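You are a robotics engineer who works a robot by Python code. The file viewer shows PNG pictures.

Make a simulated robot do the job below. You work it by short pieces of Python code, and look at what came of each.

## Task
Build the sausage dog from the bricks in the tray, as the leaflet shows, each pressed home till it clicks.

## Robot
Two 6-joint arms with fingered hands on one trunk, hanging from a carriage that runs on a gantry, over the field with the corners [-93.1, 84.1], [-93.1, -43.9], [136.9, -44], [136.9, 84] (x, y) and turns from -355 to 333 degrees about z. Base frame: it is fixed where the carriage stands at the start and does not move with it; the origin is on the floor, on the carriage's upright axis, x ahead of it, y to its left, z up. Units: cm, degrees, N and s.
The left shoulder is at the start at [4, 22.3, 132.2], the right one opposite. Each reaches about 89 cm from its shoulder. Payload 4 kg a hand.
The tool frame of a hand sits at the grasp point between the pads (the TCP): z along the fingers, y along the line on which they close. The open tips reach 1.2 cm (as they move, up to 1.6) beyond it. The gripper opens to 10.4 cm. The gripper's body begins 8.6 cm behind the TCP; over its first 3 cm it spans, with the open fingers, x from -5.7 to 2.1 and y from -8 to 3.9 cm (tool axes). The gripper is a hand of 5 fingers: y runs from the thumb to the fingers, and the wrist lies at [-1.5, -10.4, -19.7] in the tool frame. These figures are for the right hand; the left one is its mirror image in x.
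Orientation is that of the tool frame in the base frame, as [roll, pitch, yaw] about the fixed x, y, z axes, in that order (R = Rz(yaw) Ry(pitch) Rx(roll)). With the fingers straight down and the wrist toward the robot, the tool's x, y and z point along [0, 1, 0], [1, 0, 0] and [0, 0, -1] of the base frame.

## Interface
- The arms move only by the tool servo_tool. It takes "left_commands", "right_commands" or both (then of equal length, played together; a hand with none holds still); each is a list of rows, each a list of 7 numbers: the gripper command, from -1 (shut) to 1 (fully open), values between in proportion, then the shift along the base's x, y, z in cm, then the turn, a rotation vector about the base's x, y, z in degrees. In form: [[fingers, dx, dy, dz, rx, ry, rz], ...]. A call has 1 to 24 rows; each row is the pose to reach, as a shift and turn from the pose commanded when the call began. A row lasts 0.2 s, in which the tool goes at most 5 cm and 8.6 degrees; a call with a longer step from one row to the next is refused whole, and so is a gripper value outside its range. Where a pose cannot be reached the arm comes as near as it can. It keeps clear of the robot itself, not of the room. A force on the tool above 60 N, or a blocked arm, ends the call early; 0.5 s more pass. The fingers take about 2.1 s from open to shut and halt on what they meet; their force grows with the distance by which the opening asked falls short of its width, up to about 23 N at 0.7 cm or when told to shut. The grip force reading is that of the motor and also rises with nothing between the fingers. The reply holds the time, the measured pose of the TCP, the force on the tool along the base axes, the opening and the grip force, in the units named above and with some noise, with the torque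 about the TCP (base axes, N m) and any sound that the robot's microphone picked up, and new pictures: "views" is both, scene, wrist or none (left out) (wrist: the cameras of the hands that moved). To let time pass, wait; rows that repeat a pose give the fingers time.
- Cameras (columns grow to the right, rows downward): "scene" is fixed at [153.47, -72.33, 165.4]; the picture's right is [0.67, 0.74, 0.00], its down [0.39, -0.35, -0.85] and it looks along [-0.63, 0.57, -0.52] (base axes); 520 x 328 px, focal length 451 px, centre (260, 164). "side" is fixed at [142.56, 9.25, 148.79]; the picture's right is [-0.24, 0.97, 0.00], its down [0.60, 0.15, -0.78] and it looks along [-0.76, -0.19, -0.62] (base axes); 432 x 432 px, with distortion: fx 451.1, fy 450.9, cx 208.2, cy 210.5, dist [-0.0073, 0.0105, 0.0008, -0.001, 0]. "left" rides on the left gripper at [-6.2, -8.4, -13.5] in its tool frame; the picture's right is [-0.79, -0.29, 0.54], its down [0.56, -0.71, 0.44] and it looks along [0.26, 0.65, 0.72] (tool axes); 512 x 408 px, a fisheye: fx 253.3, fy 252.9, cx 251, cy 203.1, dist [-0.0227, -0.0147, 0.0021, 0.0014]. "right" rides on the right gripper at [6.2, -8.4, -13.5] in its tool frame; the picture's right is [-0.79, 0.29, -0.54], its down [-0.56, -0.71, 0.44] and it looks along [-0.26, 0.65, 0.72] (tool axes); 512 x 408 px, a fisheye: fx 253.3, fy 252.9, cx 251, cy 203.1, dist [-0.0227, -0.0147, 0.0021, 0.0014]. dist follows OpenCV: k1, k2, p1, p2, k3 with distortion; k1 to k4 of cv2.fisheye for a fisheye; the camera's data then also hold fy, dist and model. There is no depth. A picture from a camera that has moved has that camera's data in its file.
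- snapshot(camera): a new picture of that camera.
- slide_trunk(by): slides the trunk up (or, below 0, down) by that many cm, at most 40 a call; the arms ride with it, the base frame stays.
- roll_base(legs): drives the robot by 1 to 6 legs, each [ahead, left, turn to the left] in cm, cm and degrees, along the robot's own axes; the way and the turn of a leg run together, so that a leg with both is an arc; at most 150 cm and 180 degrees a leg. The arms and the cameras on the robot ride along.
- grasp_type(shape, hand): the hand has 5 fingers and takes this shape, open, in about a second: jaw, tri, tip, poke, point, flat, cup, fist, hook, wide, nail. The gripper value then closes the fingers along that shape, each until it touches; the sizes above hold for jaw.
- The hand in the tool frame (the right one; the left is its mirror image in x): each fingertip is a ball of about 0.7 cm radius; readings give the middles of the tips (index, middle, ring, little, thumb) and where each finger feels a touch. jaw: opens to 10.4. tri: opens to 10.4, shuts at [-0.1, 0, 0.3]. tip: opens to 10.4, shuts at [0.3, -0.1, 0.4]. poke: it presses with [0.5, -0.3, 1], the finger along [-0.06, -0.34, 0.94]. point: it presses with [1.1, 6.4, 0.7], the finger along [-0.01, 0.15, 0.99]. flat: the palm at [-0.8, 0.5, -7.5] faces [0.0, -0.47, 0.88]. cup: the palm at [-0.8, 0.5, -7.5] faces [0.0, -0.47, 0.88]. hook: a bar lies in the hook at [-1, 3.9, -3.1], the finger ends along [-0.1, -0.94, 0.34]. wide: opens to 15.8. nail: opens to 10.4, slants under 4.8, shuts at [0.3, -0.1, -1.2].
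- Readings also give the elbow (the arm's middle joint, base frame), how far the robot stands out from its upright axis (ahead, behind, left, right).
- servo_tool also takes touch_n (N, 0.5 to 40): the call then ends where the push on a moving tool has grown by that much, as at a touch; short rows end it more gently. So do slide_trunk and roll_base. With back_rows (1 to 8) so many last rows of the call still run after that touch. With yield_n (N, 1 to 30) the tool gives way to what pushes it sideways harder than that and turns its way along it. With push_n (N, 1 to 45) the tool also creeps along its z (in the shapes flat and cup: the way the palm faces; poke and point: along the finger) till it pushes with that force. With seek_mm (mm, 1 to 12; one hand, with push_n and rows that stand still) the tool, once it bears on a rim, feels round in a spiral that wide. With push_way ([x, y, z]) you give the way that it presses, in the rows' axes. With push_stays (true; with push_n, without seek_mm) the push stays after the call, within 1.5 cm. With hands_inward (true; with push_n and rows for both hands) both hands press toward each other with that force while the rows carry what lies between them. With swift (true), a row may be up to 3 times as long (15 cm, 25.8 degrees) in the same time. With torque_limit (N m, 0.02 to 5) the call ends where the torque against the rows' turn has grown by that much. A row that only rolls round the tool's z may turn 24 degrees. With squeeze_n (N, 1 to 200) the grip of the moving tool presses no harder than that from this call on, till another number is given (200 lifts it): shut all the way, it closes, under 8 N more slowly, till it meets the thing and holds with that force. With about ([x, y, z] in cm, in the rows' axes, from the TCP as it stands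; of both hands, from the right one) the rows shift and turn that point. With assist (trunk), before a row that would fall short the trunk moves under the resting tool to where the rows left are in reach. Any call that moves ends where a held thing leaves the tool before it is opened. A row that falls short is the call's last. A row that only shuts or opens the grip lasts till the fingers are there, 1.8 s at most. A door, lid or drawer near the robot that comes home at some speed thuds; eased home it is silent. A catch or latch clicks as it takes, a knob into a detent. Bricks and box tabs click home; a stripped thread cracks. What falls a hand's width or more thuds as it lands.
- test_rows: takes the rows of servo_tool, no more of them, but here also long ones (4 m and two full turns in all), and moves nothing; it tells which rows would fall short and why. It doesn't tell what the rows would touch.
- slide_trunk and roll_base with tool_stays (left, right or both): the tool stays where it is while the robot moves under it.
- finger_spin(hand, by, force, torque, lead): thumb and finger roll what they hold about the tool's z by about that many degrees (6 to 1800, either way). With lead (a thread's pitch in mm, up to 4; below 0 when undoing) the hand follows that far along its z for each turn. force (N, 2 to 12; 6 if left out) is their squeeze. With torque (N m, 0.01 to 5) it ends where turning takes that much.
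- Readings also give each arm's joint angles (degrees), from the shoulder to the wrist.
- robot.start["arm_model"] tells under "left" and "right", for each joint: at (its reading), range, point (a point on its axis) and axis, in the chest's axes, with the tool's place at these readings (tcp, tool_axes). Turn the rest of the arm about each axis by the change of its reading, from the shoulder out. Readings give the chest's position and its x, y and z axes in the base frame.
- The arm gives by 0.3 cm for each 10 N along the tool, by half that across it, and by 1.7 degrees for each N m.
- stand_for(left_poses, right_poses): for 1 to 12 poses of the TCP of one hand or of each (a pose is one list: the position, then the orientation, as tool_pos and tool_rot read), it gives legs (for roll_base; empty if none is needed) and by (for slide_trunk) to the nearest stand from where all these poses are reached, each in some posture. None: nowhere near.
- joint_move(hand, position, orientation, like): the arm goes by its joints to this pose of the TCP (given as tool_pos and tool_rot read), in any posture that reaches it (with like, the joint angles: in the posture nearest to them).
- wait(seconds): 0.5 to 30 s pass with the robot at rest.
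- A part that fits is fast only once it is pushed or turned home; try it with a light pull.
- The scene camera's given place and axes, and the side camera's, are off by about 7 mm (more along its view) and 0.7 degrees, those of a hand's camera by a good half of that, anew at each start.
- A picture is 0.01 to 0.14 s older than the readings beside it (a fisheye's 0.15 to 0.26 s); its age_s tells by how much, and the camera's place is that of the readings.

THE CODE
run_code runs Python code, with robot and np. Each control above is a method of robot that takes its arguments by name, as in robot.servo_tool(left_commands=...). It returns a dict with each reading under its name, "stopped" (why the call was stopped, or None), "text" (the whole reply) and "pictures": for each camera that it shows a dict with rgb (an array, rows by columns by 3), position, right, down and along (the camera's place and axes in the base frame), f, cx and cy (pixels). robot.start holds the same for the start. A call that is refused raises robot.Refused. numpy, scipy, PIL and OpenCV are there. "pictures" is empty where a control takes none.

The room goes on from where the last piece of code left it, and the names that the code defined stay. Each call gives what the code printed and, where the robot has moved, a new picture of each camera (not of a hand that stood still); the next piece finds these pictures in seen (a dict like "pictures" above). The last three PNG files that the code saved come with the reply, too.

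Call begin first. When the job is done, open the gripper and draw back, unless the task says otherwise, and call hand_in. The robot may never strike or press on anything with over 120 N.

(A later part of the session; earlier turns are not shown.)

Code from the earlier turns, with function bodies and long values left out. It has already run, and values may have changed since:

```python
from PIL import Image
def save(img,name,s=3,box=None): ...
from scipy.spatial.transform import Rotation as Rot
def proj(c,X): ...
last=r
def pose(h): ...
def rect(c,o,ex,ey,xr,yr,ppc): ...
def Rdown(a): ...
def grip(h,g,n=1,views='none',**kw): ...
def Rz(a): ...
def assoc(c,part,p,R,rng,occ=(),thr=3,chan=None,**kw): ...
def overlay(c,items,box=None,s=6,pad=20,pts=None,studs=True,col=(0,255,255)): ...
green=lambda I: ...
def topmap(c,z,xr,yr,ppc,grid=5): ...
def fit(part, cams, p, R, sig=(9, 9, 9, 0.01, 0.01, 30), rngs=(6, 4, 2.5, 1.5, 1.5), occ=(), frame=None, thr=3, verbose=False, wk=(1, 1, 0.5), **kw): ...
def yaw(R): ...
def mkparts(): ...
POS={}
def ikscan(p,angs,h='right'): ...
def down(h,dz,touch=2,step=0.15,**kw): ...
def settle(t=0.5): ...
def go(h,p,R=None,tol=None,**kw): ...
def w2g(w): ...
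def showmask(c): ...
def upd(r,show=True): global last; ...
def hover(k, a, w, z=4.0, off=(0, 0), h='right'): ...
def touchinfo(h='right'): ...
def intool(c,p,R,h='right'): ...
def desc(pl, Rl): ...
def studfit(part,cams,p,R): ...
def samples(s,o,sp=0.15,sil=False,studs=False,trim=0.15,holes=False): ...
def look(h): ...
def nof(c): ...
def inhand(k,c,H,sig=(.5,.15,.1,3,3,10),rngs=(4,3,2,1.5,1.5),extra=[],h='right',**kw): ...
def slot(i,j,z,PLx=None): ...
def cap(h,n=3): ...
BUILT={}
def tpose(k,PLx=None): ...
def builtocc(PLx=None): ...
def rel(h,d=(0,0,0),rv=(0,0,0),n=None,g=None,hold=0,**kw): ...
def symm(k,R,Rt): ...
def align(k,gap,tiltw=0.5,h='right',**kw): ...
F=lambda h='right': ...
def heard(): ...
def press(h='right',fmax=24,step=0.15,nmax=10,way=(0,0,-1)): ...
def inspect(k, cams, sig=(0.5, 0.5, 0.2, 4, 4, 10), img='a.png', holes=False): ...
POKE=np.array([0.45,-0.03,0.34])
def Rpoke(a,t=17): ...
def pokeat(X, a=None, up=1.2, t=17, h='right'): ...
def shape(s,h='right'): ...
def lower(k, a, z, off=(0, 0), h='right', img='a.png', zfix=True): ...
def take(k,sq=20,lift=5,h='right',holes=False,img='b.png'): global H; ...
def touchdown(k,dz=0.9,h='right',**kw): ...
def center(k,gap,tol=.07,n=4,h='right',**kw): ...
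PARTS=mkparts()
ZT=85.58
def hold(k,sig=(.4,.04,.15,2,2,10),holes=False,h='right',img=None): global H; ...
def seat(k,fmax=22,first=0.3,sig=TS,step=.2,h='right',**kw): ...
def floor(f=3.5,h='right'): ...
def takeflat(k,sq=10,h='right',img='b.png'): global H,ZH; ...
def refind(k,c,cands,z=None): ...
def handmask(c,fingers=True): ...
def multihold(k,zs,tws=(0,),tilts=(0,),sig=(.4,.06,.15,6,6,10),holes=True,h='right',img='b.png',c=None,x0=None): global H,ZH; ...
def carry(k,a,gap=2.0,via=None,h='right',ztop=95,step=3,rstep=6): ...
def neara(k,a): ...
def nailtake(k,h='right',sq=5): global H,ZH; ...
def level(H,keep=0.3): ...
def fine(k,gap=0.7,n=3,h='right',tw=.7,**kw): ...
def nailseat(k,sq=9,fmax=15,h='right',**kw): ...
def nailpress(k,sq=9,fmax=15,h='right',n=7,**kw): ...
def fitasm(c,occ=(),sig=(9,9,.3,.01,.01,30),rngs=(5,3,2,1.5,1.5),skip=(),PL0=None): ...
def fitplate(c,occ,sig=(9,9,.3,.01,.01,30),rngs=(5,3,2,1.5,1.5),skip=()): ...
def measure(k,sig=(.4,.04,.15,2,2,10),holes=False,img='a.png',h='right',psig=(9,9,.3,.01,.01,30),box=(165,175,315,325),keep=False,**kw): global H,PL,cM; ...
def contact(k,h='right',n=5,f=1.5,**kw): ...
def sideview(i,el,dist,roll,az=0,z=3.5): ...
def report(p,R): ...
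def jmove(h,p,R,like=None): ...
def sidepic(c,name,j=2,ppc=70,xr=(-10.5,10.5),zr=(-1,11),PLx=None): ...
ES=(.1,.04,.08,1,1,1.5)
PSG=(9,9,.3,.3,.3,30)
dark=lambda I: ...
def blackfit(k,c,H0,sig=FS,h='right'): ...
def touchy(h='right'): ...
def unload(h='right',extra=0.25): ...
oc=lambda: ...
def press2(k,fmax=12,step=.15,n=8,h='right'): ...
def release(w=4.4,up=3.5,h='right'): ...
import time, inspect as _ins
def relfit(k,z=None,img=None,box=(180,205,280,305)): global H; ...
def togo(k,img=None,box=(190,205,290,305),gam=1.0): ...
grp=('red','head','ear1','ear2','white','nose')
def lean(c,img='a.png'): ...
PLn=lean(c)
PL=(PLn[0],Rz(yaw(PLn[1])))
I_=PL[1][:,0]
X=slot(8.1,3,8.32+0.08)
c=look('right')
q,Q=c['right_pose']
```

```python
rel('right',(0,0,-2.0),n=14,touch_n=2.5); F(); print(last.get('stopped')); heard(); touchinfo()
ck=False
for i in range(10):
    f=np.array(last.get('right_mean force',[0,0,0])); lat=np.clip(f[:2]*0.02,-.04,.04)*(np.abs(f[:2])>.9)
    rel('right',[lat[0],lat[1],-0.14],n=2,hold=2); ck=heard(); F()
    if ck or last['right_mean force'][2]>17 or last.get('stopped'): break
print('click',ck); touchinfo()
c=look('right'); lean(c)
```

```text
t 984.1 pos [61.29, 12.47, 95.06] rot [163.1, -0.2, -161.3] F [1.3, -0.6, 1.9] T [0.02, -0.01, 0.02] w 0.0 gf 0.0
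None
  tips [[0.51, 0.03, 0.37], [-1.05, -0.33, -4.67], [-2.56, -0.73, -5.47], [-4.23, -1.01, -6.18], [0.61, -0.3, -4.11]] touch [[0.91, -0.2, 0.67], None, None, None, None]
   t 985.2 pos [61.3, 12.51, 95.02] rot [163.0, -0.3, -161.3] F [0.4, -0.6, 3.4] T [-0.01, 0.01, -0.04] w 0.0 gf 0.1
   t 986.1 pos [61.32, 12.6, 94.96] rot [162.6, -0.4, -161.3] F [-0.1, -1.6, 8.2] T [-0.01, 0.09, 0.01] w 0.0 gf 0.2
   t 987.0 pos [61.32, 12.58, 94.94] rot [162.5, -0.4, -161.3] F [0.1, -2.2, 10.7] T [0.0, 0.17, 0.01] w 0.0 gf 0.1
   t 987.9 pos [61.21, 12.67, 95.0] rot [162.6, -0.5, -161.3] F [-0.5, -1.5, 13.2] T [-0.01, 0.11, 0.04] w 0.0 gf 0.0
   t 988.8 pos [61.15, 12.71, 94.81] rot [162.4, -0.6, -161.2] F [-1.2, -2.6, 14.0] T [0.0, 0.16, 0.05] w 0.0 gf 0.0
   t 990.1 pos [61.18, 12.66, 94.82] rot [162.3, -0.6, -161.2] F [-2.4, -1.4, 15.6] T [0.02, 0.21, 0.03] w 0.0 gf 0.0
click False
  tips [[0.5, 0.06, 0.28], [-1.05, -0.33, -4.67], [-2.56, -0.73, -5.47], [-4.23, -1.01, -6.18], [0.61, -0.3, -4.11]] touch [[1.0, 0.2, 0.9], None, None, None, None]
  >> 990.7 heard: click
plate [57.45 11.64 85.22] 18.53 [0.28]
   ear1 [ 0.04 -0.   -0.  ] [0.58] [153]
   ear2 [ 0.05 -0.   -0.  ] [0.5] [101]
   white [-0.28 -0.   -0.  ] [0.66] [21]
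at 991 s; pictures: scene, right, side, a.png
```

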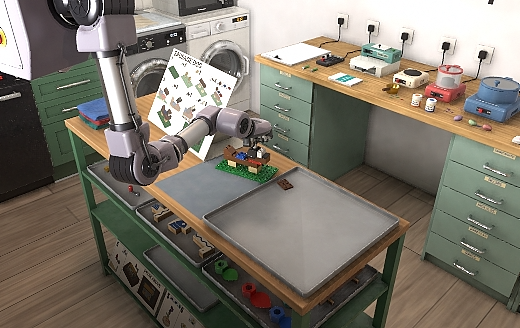

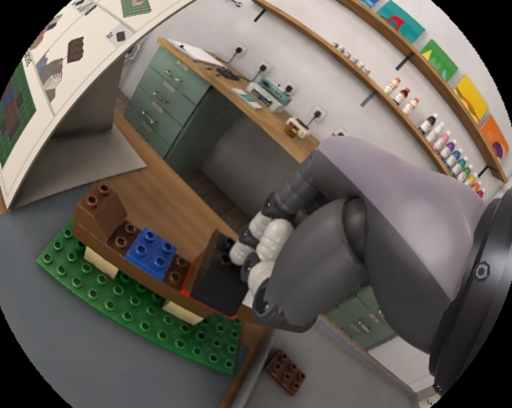

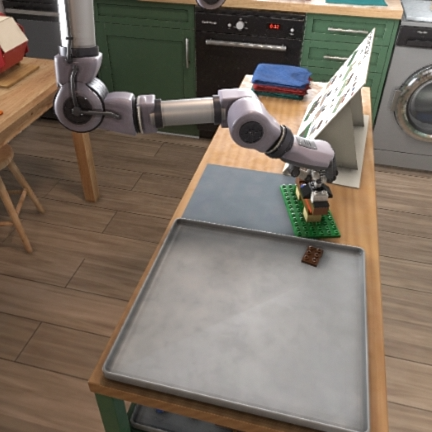

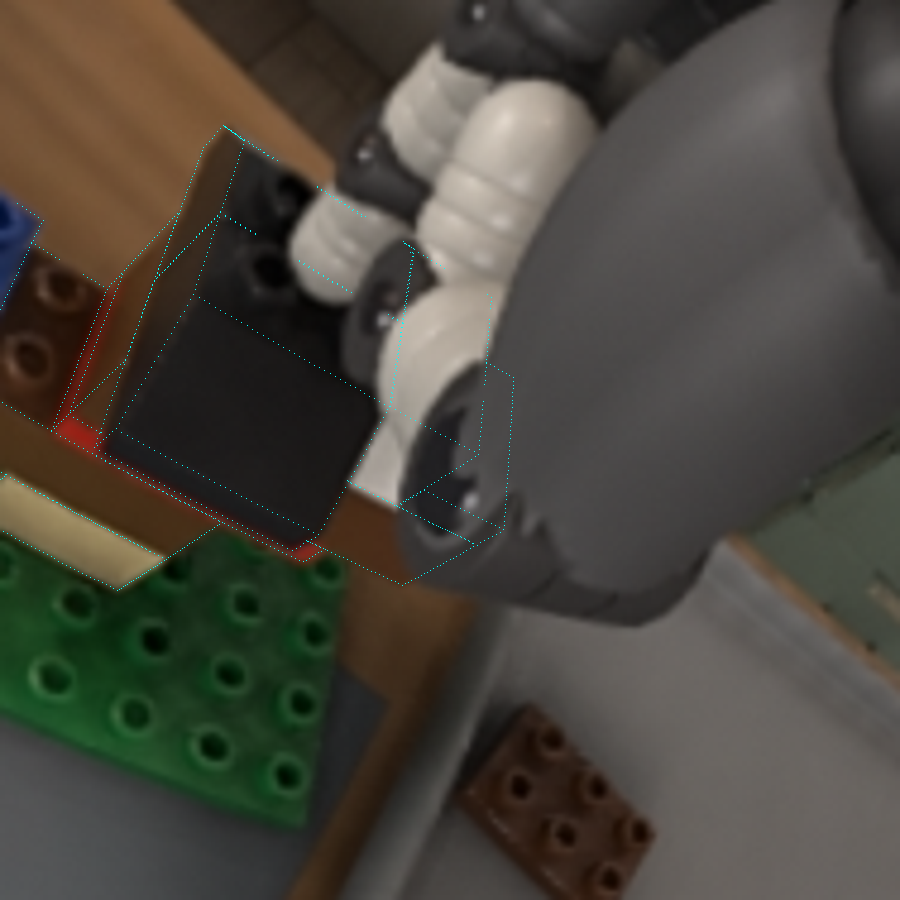

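```python
F()
for i in range(5):
    rel('right',(0,0,0.25),n=2,hold=1); heard()
    if last['right_ft_force'][2]<1.2: break
F(); rel('right',(0,0,4.5),n=6); heard()
go('right',np.array([66.,14.5,100.]),Rdown(100),step=1.5)
shape('nail'); grip('right',w2g(4.2),2)
c=look('right'); PLn=lean(c)
PLn=fitplate(c,(),sig=PSG)
```

```text
t 990.7 pos [61.08, 12.79, 94.99] rot [162.2, -0.5, -161.4] F [-4.3, 1.4, 15.1] T [0.01, 0.18, -0.05] w 0.0 gf 0.1
   t 994.6 pos [61.3, 12.32, 95.08] rot [163.1, -0.2, -161.4] F [0.1, -0.4, 0.3] T [0.01, -0.01, -0.01] w 0.0 gf 0.0
plate [57.7  11.08 85.2 ] 19.52 [0.26]
   ear1 [-0.02 -0.   -0.  ] [0.41] [182]
   ear2 [ 0.07  0.   -0.  ] [0.36] [138]
   white [ 0.01 -0.   -0.  ] [0.18] [107]
plate [57.69 11.08 85.2 ] 19.51 [0.27] [1149] moved [ 0.11 -0.26 -0.1 ]
at 1001 s; pictures: scene, right, side, a.png
```

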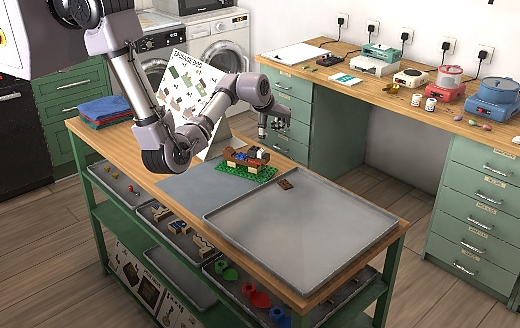

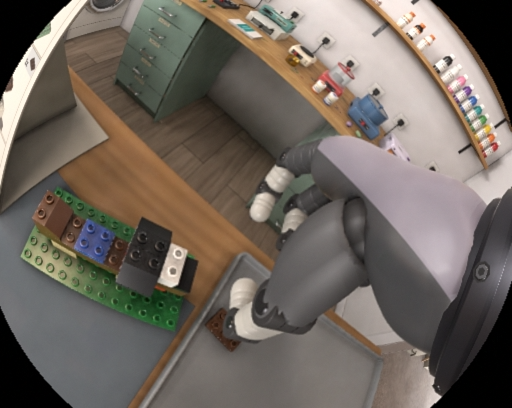

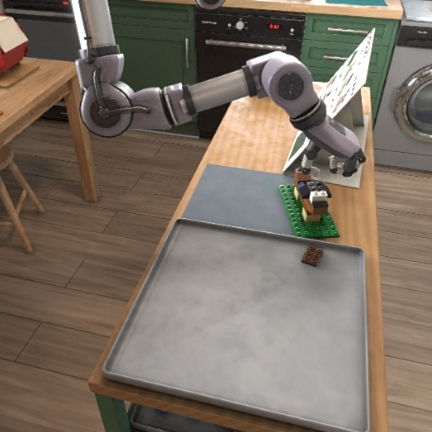

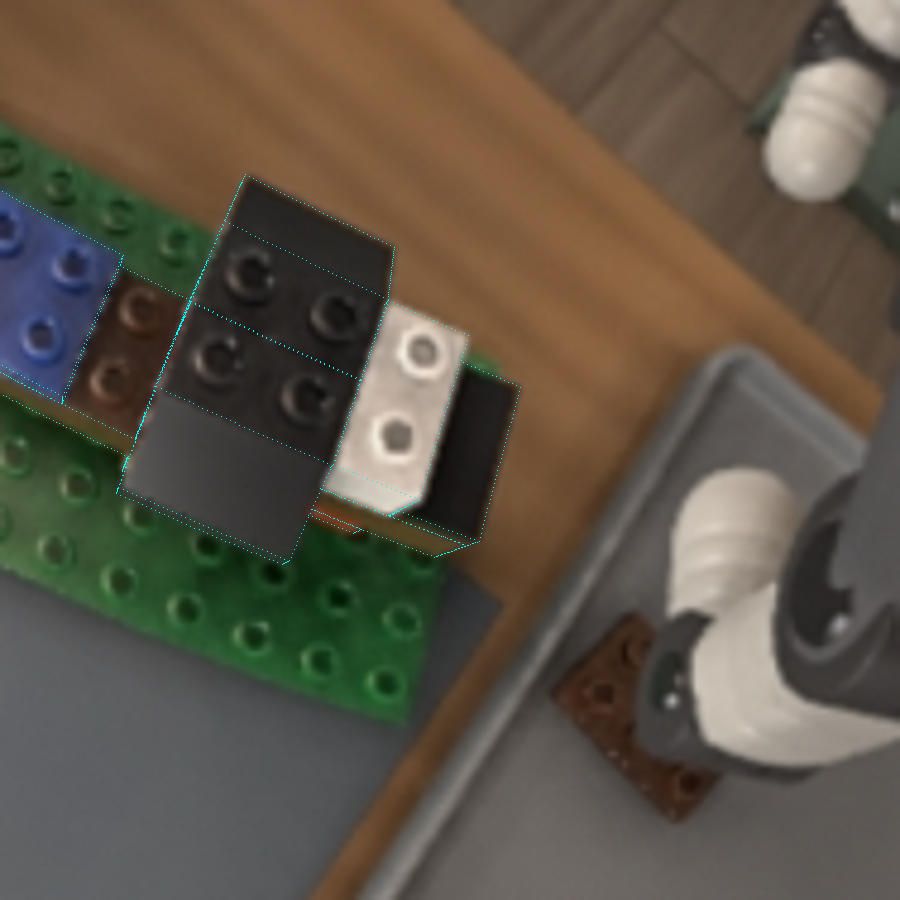

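```python
PL=(np.array([PLn[0][0],PLn[0][1],85.27]),Rz(yaw(PLn[1]))); I_=PL[1][:,0]; J_=PL[1][:,1]
import types
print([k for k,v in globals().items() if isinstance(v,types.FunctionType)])
go('right',np.array([76.,15,99.]),Rdown(85),step=2)
go('right',np.array([75.5,15.,92.]),Rdown(75),step=2)
c=look('right')
best=refind('cap',c,[(73.2+dx,13.6+dy,-12.8) for dx in(-.3,0,.3) for dy in (-.3,0,.3)])
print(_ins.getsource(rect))
im=rect(c,np.array([0,0,ZT]),np.array([1.,0,0]),np.array([0,1.,0]),(66,82),(3,21),50); Image.fromarray(im).save('b.png')
save(overlay(c,[(PARTS['cap'],*POS['cap'])],s=600,pad=40),'a.png',1)
```

```text
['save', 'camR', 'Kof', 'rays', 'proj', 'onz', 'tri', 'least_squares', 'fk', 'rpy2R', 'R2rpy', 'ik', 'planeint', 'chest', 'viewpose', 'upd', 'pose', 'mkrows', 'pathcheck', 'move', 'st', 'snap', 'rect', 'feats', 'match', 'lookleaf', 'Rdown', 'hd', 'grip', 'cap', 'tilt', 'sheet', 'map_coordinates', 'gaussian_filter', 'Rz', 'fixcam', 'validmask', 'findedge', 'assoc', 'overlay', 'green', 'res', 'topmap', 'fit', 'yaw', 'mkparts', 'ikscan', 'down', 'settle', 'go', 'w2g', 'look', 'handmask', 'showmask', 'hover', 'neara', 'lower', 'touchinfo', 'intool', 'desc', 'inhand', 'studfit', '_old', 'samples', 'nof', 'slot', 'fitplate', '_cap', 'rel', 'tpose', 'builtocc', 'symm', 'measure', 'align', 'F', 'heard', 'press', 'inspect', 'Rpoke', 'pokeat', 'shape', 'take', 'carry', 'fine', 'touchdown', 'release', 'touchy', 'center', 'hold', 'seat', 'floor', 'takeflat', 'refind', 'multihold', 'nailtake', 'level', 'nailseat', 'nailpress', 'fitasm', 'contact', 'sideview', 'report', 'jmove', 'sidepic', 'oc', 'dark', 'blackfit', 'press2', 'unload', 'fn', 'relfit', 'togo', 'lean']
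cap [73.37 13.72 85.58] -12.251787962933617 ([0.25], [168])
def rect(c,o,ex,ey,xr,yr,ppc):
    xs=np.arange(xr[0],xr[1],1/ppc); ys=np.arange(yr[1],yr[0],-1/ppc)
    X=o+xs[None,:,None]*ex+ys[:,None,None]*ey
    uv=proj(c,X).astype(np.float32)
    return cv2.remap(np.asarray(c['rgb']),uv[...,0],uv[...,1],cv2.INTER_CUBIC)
at 1006 s; pictures: scene, right, side, b.png, a.png
```

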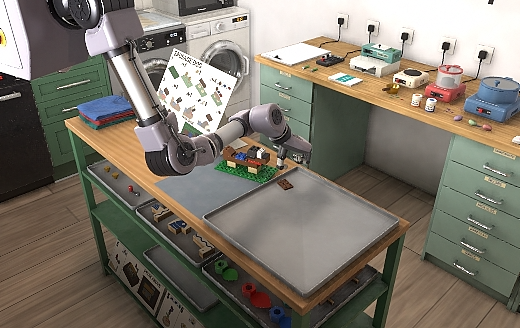

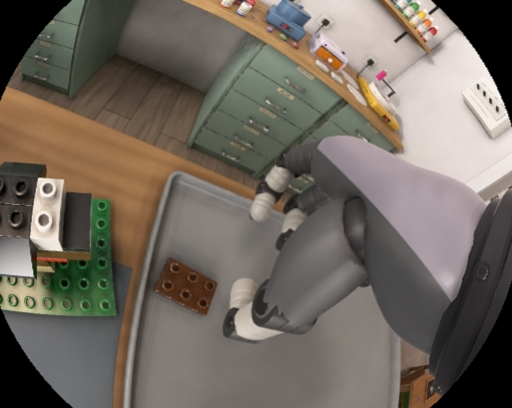

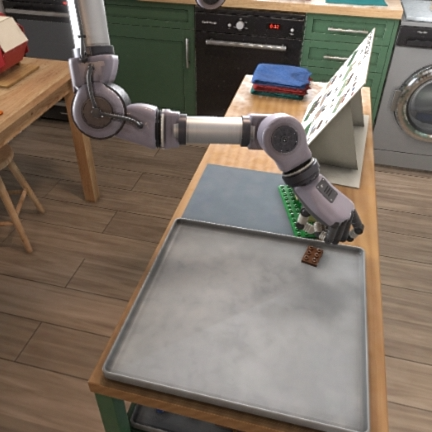

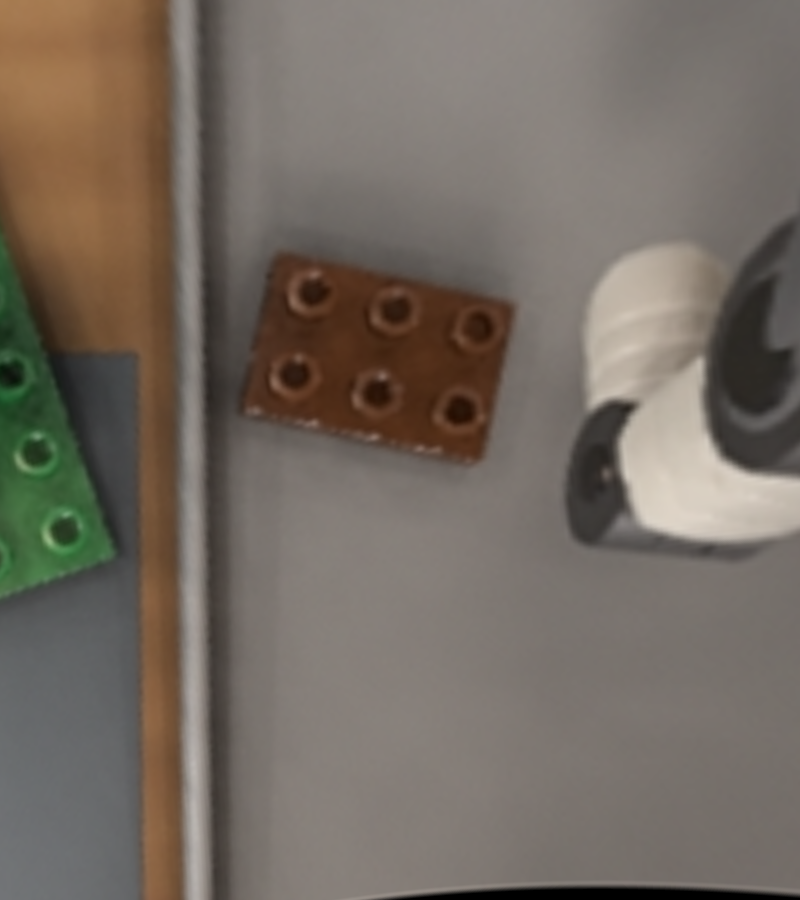

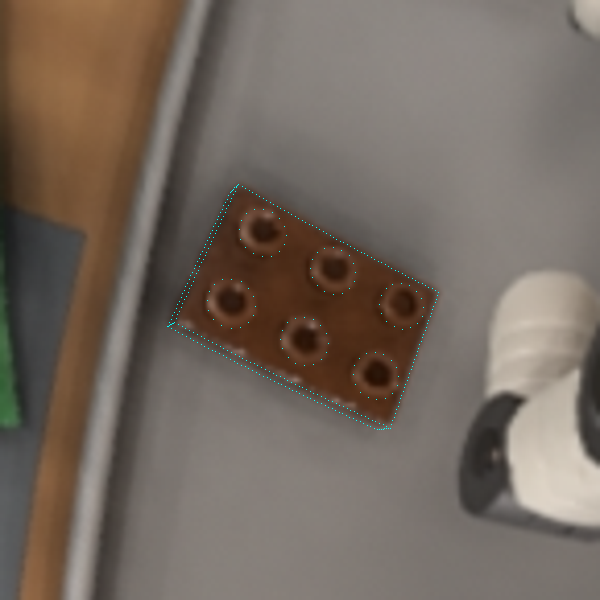

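```python
p,R=POS['cap']
go('right',np.array([76.5,14.,92.]),Rdown(105),step=2)
shape('poke')
X=p+R@np.array([0.795,0,0.64]); Rp=Rpoke(108,17)
go('right',X+[0,0,0.7+1.5]-Rp@POKE,Rp,step=1.5,tol=.08)
c=look('right'); q,Q=c['right_pose']
p2,R2=fit(PARTS['cap'],[nof(c)],(p[0],p[1],ZT),R,sig=(9,9,.01,.01,.01,30),rngs=(4,3,2,1.5,1.5))
X=p2+R2@np.array([0.795,0,0.64]); d=X-(q+Q@POKE); print(p2,yaw(R2),fit.med,fit.n,d)
assert np.linalg.norm(d[:2])<.6
rel('right',[d[0],d[1],0],hold=1)
rel('right',[0,0,d[2]+0.7+0.35],n=6,touch_n=2); F()
floor(f=1.3)
c=look('right'); save(overlay(c,[(PARTS['cap'],p2,R2)],s=600,pad=40),'a.png',1)
```

```text
[73.48 13.76 85.58] -11.838883869418082 [0.31] [123] [-0.04  0.13 -2.24]
   t 1016.7 pos [74.67, 13.81, 87.58] rot [163.0, 0.0, -161.7] F [-0.8, 0.3, 0.1] T [0.02, 0.01, 0.03] w 0.0 gf 0.0
   t 1021.4 pos [74.73, 13.6, 87.08] rot [163.0, 0.0, -161.7] F [0.6, -1.1, 2.5] T [0.02, 0.02, 0.0] w 0.0 gf 0.0
  tips [[0.51, -0.15, 0.29], [-1.04, -0.3, -4.61], [-2.58, -0.7, -5.43], [-4.26, -0.88, -6.11], [0.58, -0.31, -4.1]] touch [[0.76, 0.27, 0.82], None, None, None, None]
at 1022 s; pictures: scene, right, side, a.png
```

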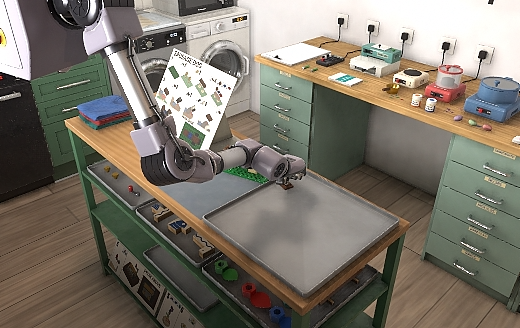

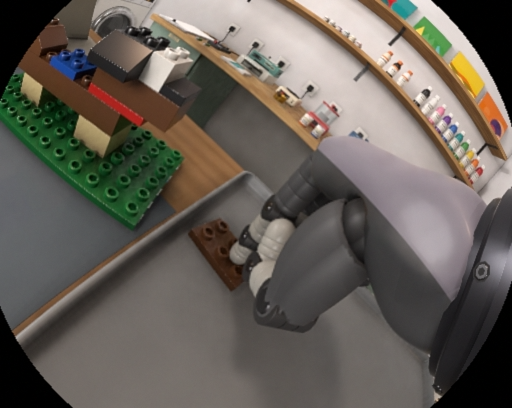

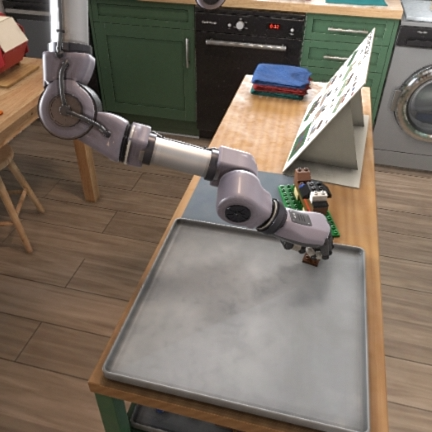

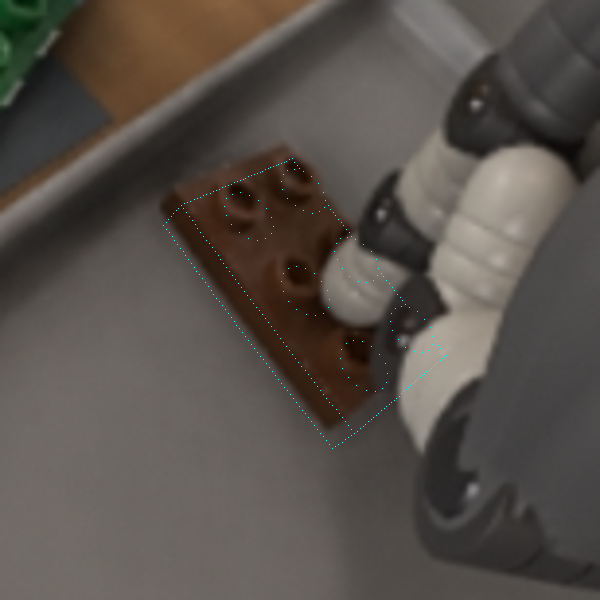

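```python
rel('right',[0,0,0.03],n=1,hold=1)
rel('right',[2.5,0.3,0],n=8,hold=2); F()
rel('right',[3.0,0.4,0],n=8,hold=2); F()
rel('right',[-0.08,0,0.4],n=2); rel('right',[0,0,3.5],n=5); heard()
go('right',np.array([79.5,14.,91.]),Rdown(85),step=1.5)
shape('nail'); grip('right',w2g(4.2),2)
c=look('right')
best=refind('cap',c,[(78.6+dx,14.2+dy,a) for dx in(-.5,0,.5) for dy in (-.4,0,.4) for a in (-12,0,8)])
save(overlay(c,[(PARTS['cap'],*POS['cap'])],s=600,pad=40),'a.png',1)
```

```text
t 1024.8 pos [77.16, 13.95, 87.07] rot [163.2, -0.1, -161.6] F [0.7, -1.0, 0.6] T [-0.01, -0.02, -0.04] w 0.0 gf 0.1
   t 1027.0 pos [80.14, 14.36, 87.15] rot [163.2, -0.1, -161.7] F [-0.2, 0.0, 0.2] T [0.01, -0.01, 0.01] w 0.0 gf 0.1
cap [78.64 14.39 85.58] -6.995305570238342 ([0.3], [150])
at 1034 s; pictures: scene, right, side, a.png
```

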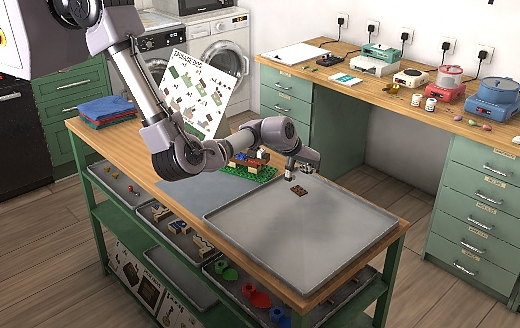

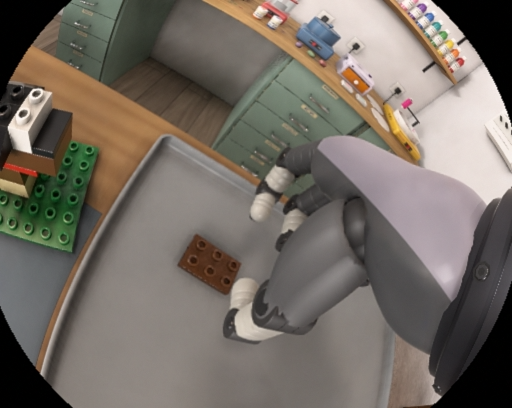

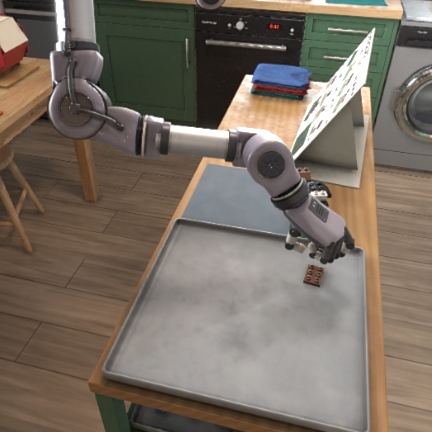

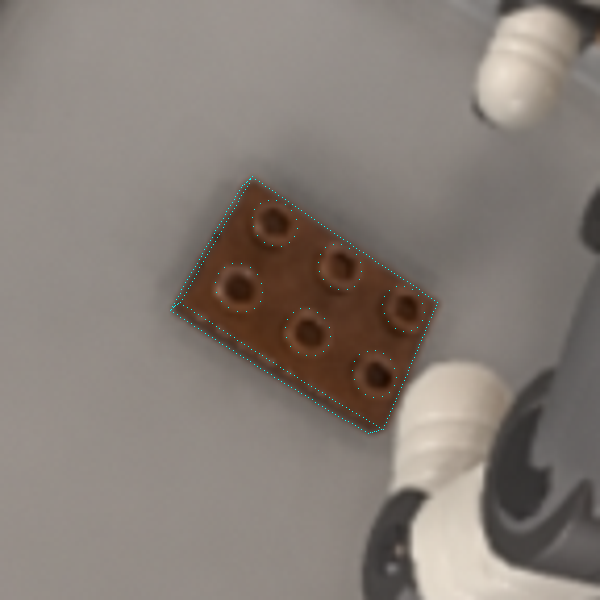

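```python
DTW=-6.5
ok,c=hover('cap',neara('cap',77),4.2,z=3.0,off=(-0.15,0.12)); print(ok)
H=lower('cap',77,-0.1,off=(-0.15,0.12))
floor(f=2)
c=look('right'); p,R=fit(PARTS['cap'],[nof(c)],(*POS['cap'][0][:2],ZT),POS['cap'][1],sig=(9,9,.01,.01,.01,30),rngs=(3,2,2))
print(desc(*intool(c,p,R)),fit.med,fit.n)
save(overlay(c,[(PARTS['cap'],p,R)],s=700,pad=30),'a.png',1)
```

```text
cap [78.76 14.3  85.58] -7.0 [0.1] [126] moved [ 0.12 -0.09 -0.  ] 0.0
True
  cap [78.76 14.31 85.58] -6.9 [0.11] [125]
  cap [78.64 14.4  85.58] -7.2 [0.14] [109]
   t 1043.8 pos [79.01, 14.41, 85.65] rot [179.9, 0.0, 166.7] F [0.3, 0.1, -0.4] T [0.02, 0.02, 0.01] w 4.17 gf 0.0
before closing pos [ 0.28 -0.17 -0.08] tilt(x,y) [-0.04 -0.08] twist -6.0 [0.31] [107]
   t 1049.2 pos [78.97, 14.48, 85.05] rot [179.8, -0.1, 166.7] F [0.8, 0.1, 3.1] T [0.1, 0.04, 0.0] w 4.11 gf 0.1
  tips [[0.77, 2.71, -1.18], [-1.04, -0.3, -4.61], [-2.58, -0.7, -5.43], [-4.26, -0.88, -6.11], [0.13, -2.91, -1.3]] touch [[1.23, 2.28, -0.52], None, None, None, [0.67, -2.41, -0.55]]
pos [ 0.31 -0.3  -0.64] tilt(x,y) [-0.04 -0.22] twist -5.7 [0.33] [106]
at 1050 s; pictures: scene, right, side, a.png
```

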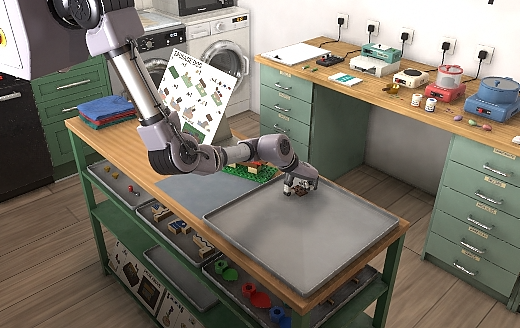

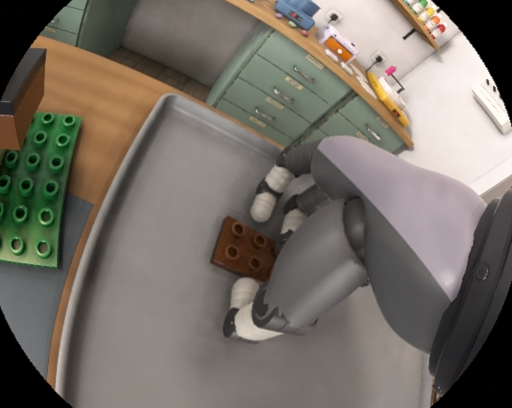

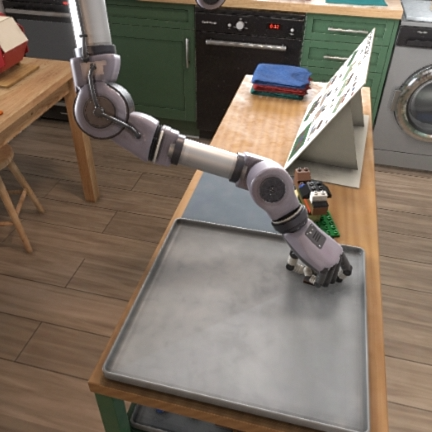

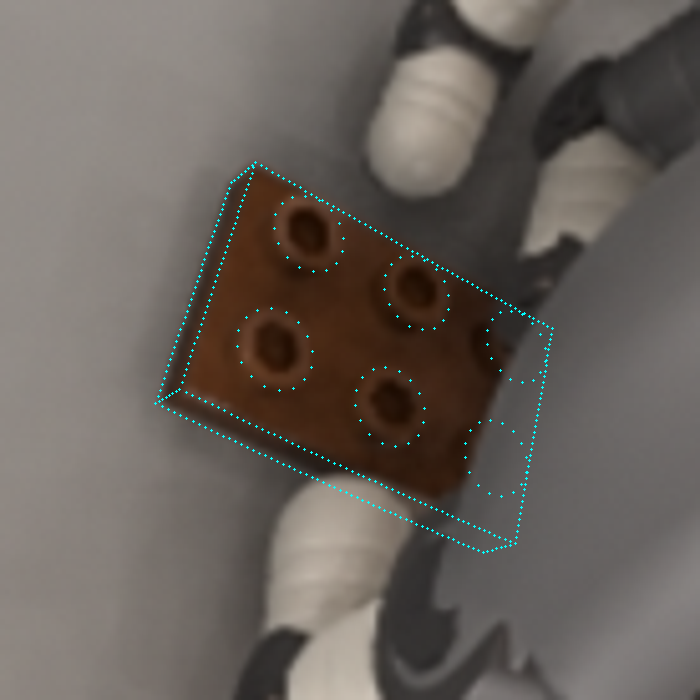

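```python
ok=nailtake('cap'); print(ok)
rel('right',(0,0,0.5),n=2,hold=1); F(); touchinfo()
ZH=-0.3
multihold('cap',zs=(-0.6,-0.4,-0.2),tws=(-7,),tilts=(-8,0,8),sig=(.4,.08,.15,6,8,8),holes=True,img='b.png')
upd(robot.wait(seconds=1.5)); F(); print(last.get('right_touch'))
hold('cap',sig=(.3,.08,.15,3,3,4),holes=True)
```

```text
pos [ 0.3  -0.31 -0.63] tilt(x,y) [-0.05 -0.25] twist -5.9 [0.31]
   t 1052.5 pos [79.11, 14.57, 84.98] rot [-179.9, -0.1, 166.8] F [0.2, -1.0, 3.9] T [-0.04, 0.0, 0.01] w 2.77 gf 4.3
  tips [[0.88, 1.93, -1.19], [-1.05, -0.31, -5.59], [-2.7, -0.65, -6.41], [-4.15, -0.89, -6.87], [0.11, -2.27, -1.25]] touch [[0.73, 1.4, -1.05], None, None, None, [0.22, -1.63, -0.95]]
   t 1053.1 pos [78.85, 14.48, 85.37] rot [-179.9, -0.1, 166.8] F [0.3, -0.3, 1.6] T [-0.01, 0.0, -0.02] w 2.69 gf 5.3
       [[0.45, 1.42, -0.64], None, None, None, [-0.07, -1.7, -0.69]]
   t 1053.7 pos [79.04, 14.53, 85.69] rot [-179.9, -0.1, 166.8] F [0.3, 0.0, -0.6] T [0.0, -0.01, 0.0] w 2.62 gf 5.0
       [[0.4, 1.45, -0.59], None, None, None, [-0.16, -1.66, -0.62]]
   t 1054.2 pos [78.88, 14.53, 86.02] rot [-179.9, -0.1, 166.8] F [0.1, 1.1, -0.4] T [0.03, -0.02, -0.03] w 2.62 gf 4.9
       [[0.35, 1.35, -0.67], None, None, None, [-0.03, -1.68, -0.61]]
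True
   t 1054.9 pos [78.99, 14.57, 86.64] rot [-179.9, -0.1, 166.8] F [0.1, 0.3, 0.1] T [0.02, 0.02, -0.02] w 2.62 gf 5.0
  tips [[0.78, 1.81, -1.22], [-1.0, -0.33, -5.65], [-2.7, -0.46, -6.44], [-4.25, -0.85, -6.93], [0.06, -2.2, -1.36]] touch [[0.46, 1.38, -0.56], None, None, None, [-0.08, -1.7, -0.58]]
  84 pos [ 0.23 -0.12 -0.29] tilt(x,y) [-2.9  -1.06] twist -8.6 ([0.17], [134]) ty -0.17879729089222657
  84 pos [ 0.23 -0.12 -0.3 ] tilt(x,y) [-3.2  -1.09] twist -8.4 ([0.18], [135]) ty -0.17879729089222657
  83 pos [ 0.24 -0.16 -0.36] tilt(x,y) [-3.19 -1.55] twist -8.5 ([0.17], [133]) ty -0.17879729089222657
   t 1057.0 pos [78.97, 14.58, 86.64] rot [-179.9, -0.1, 166.8] F [-0.7, 0.6, 0.1] T [0.01, -0.02, 0.0] w 2.62 gf 5.1
[[0.45, 1.37, -0.62], None, None, None, [-0.11, -1.72, -0.54]]
hand pos [ 0.23 -0.14 -0.33] tilt(x,y) [-3.37 -1.3 ] twist -8.4 ty -0.1778369515048197 [0.15] [135] [0.03 0.05 0.08 0.9  1.08 0.55]
at 1058 s; pictures: scene, right, side, b.png
```

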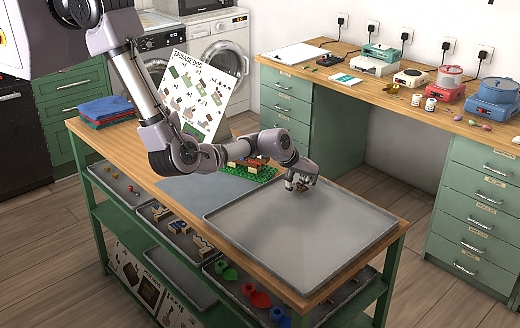

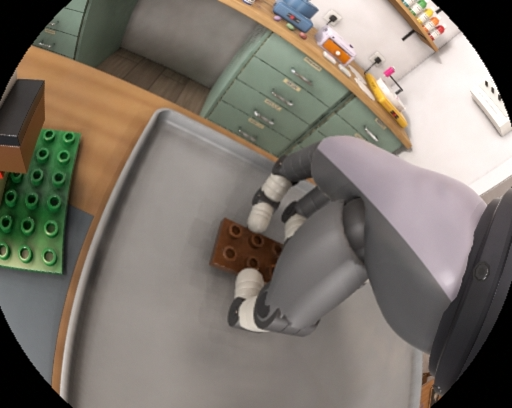

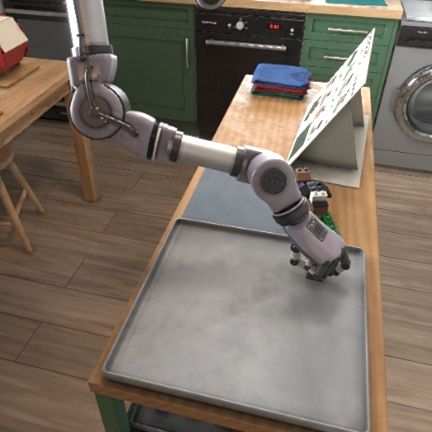

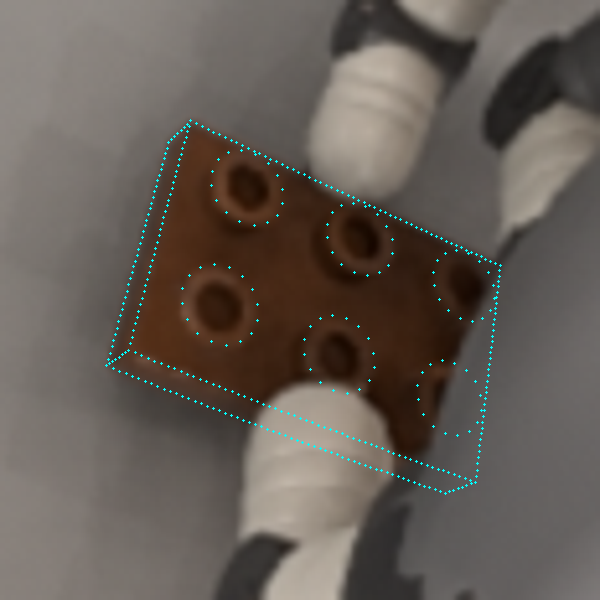

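```python
ZH=-0.3
q,Q=pose('right')
go('right',np.array([q[0],q[1]-1,93.]),Rdown(88),step=1.3,rstep=3)
go('right',np.array([74,13.5,98.5]),Rdown(98),step=1.3,rstep=3); F(); print(last.get('right_touch'))
hold('cap',sig=(.3,.06,.12,3,3,4),holes=True)
carry('cap',100,gap=2.0,ztop=98.5,step=1.3,rstep=3); F(); print(last.get('right_touch'))
d,rv,ab=measure('cap',sig=ES,psig=PSG,holes=True,box=(165,185,305,325))
```

```text
t 1061.7 pos [74.43, 13.34, 98.53] rot [180.0, 0.1, -172.1] F [0.6, 0.4, 0.2] T [-0.01, 0.0, 0.0] w 2.43 gf 4.5
[[0.28, 1.44, -0.45], None, None, None, [-0.19, -1.7, -0.53]]
hand pos [ 0.2  -0.15 -0.24] tilt(x,y) [-7.49 -1.31] twist -8.2 ty -0.1701599618939051 [0.28] [138] [0.02 0.04 0.07 0.87 1.2  0.6 ]
   t 1066.7 pos [61.67, 12.66, 95.75] rot [179.9, 0.3, -168.9] F [1.1, -0.5, -0.7] T [0.01, 0.01, 0.0] w 2.46 gf 4.7
[[0.3, 1.39, -0.48], None, None, None, [-0.37, -1.74, -0.5]]
hand pos [ 0.2  -0.2  -0.27] tilt(x,y) [-7.13 -0.32] twist -8.4 ty -0.17 med [0.35] n [137] | plate [-0.05  0.13  0.05] 19.7 [0.29] 
   TO GO [-0.05  0.1  -1.95] turn [1.36 7.51 0.34]
at 1067 s; pictures: scene, right, side, a.png
```

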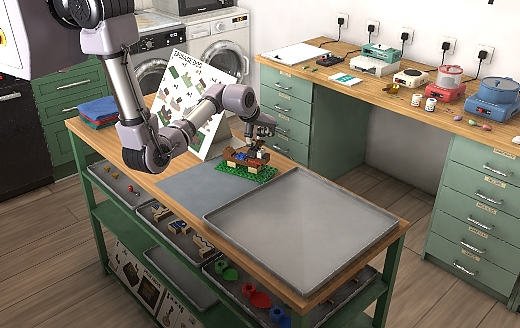

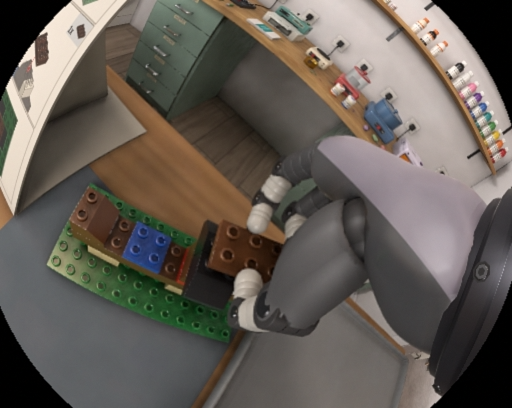

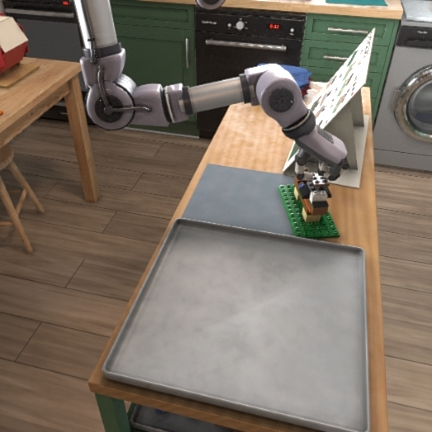

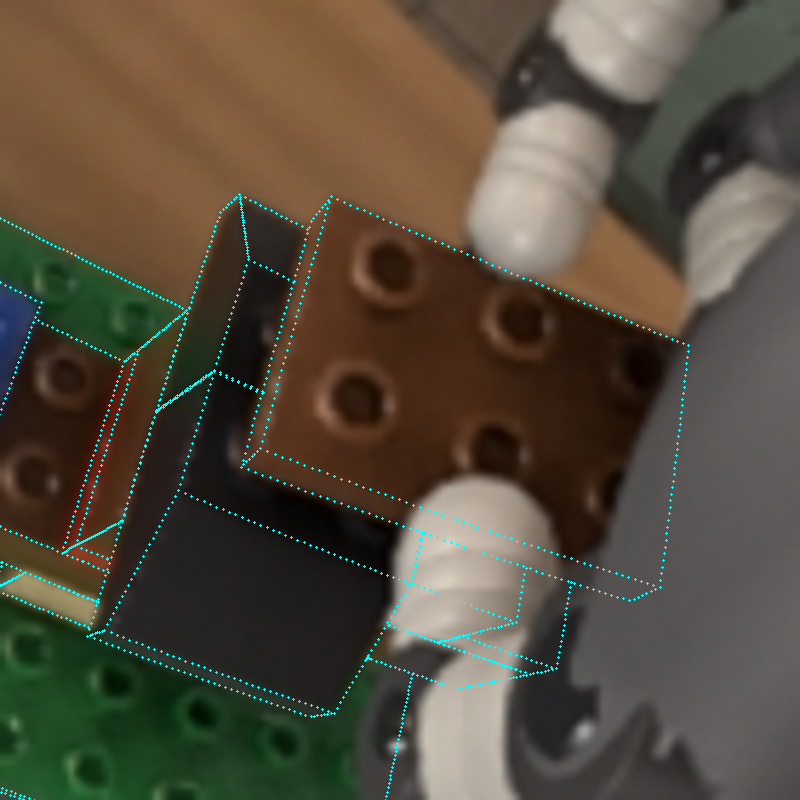

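```python
rel('right',d+[0,0,1.0],PL[1]@np.array([0.8,4.8,0.3]),about=[float(x) for x in ab],n=4,hold=2); F(); print(last.get('right_touch'))
c=look('right'); Hk=H
multihold('cap',zs=(-0.4,-0.2),tws=(-8,),tilts=(-8,0,8),sig=(.4,.06,.12,8,8,8),holes=True,img='b.png',c=c)
d,rv,ab=measure('cap',sig=ES,psig=PSG,holes=True,box=(175,195,295,315))
```

```text
t 1068.5 pos [61.5, 12.79, 94.74] rot [179.6, -4.9, -168.5] F [0.1, 0.5, -0.1] T [0.02, -0.02, 0.03] w 2.46 gf 4.8
[[0.35, 1.4, -0.62], None, None, None, [-0.32, -1.75, -0.48]]
  83 pos [ 0.22 -0.16 -0.19] tilt(x,y) [-3.57  2.22] twist -9.8 ([0.26], [138]) ty -0.18071978951057033
  73 pos [ 0.19 -0.18 -0.23] tilt(x,y) [-8.5   2.99] twist -7.1 ([0.35], [138]) ty -0.18071978951057033
  72 pos [ 0.19 -0.18 -0.24] tilt(x,y) [-9.09  2.93] twist -6.9 ([0.33], [138]) ty -0.18071978951057033
hand pos [ 0.22 -0.18 -0.22] tilt(x,y) [-3.69  2.05] twist -9.7 ty -0.20 med [0.25] n [138] | plate [0.03 0.2  0.05] 19.7 [0.3] 
   TO GO [ 0.06 -0.16 -0.91] turn [-2.39 -0.55 -1.48]
at 1070 s; pictures: scene, right, side, b.png, a.png
```

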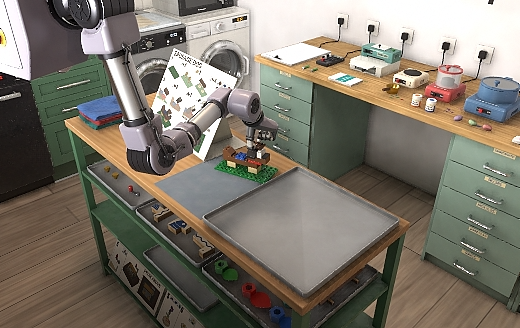

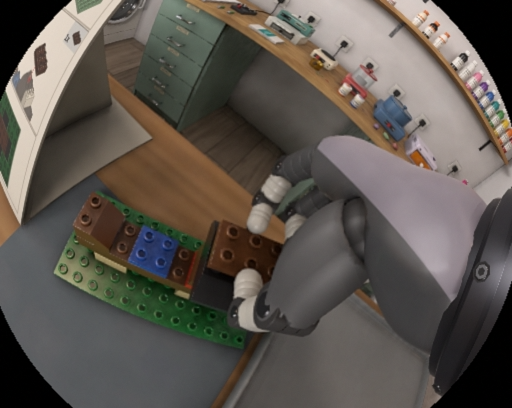

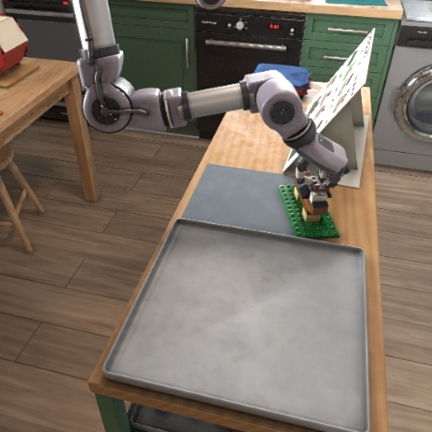

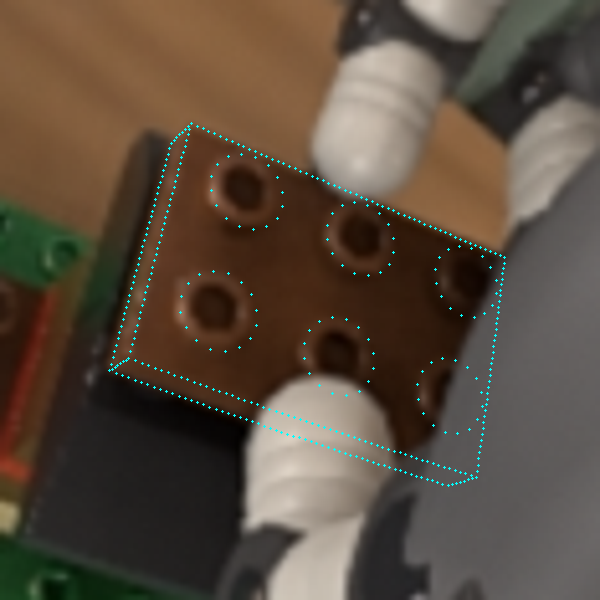

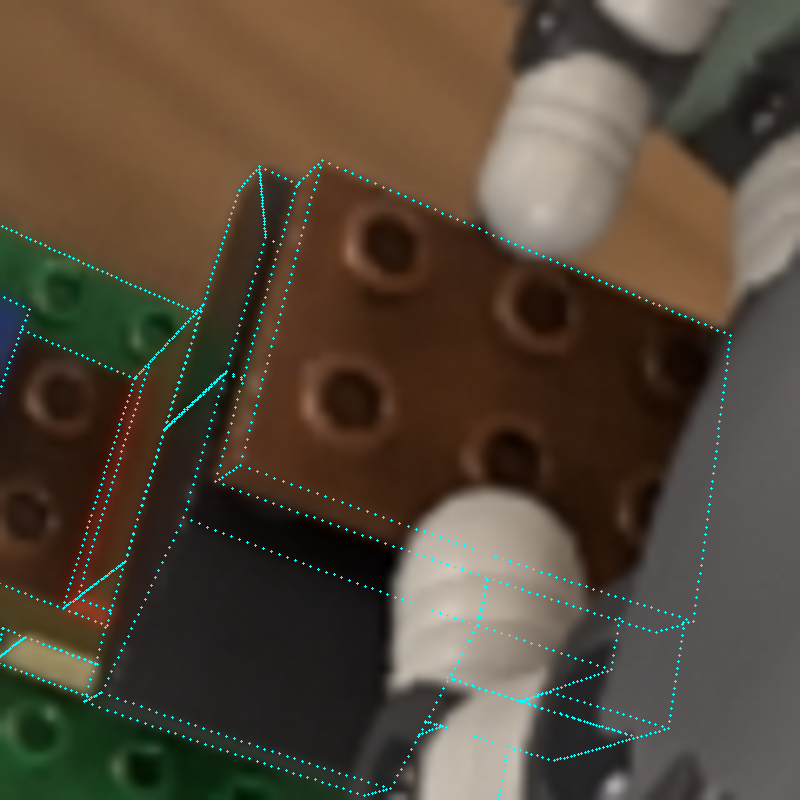

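```python
def fitseat(k,z=0.42,img='a.png',box=(175,195,295,315),tl=1.0):
    c=look('right'); q,Q=c['right_pose']
    PLc=fitasm(c,[(PARTS[k],q+Q@H[0],Q@H[1])],PSG); tp,tR=tpose(k,PLc); best=None
    for dx,dy in((0,0),(.15,0),(-.15,0),(0,.15),(0,-.15)):
        p,R=fit(PARTS[k],[nof(c)],tp+PLc[1]@[dx,dy,z],tR,sig=(.4,.4,.01,tl,tl,4),frame=PLc[1],rngs=(3,2,1.5,1.5),holes=True)
        a=fit.A[0]; r=((proj(c,a[0]@R.T+p)-a[1])*a[2]).sum(1); sc=(np.minimum(a[3]/12,1)*np.exp(-r**2/.25)).sum()
        if best is None or sc>best[0]: best=(sc,p,R,fit.med,fit.n)
    sc,p,R,med,n=best; d=tp-p; rv=np.degrees(Rot.from_matrix(tR@R.T).as_rotvec())
    print('seat togo',d@PLc[1],'turn',rv@PLc[1],round(sc),med,n,'| hand',desc(*intool(c,p,R,'right')))
    if img:
        cc=dict(c); cc['rgb']=(255*(c['rgb']/255.)**.7).astype(np.uint8)
        save(overlay(cc,[(PARTS[k],p,R)]+builtocc(PLc),box=box,s=7,studs=False),img,1)
    return d,rv,p-q
rel('right',np.array([d[0],d[1],0])+0.03*I_+[0,0,-0.25],PL[1]@np.array([-0.6,0,-0.6]),about=[float(x) for x in ab],n=2,hold=2); F()
d,rv,ab=measure('cap',sig=ES,psig=PSG,holes=True,img=None,keep=True)
for i in range(7):
    rel('right',[0,0,-0.12],n=2,hold=3); ck=heard(); fz=last['right_mean force'][2]; print(round(fz,1),last.get('right_touch'))
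    if fz>2.0: break
F()
d,rv,ab=fitseat('cap')
```

```text
t 1070.9 pos [61.71, 12.74, 94.52] rot [-179.8, -5.1, -169.0] F [0.6, 0.0, 0.1] T [0.02, 0.01, 0.01] w 2.45 gf 5.1
hand pos [ 0.24 -0.14 -0.21] tilt(x,y) [-3.77  1.24] twist -9.6 ty -0.18 med [0.35] n [138] | plate [-0.08  0.09 -0.08] 19.7 [0.33] 
   TO GO [-0.01 -0.01 -0.61] turn [-0.85 -0.81 -0.85]
0.1 [[0.23, 1.37, -0.51], None, None, None, [-0.22, -1.7, -0.55]]
-0.2 [[0.33, 1.37, -0.5], None, None, None, [-0.3, -1.71, -0.55]]
-0.3 [[0.4, 1.45, -0.47], None, None, None, [-0.33, -1.72, -0.63]]
2.1 [[0.26, 1.31, -0.47], None, None, None, [-0.36, -1.76, -0.63]]
   t 1075.9 pos [61.61, 12.58, 94.18] rot [-179.8, -5.1, -169.0] F [-1.1, 0.7, 1.3] T [0.03, 0.0, 0.0] w 2.44 gf 5.0
seat togo [ 0.07  0.08 -0.42] turn [ 0.08 -0.66  0.09] 57 [0.54] [136] | hand pos [ 0.26 -0.18 -0.32] tilt(x,y) [-4.16  0.23] twist -8.5
at 1077 s; pictures: scene, right, side, a.png
```

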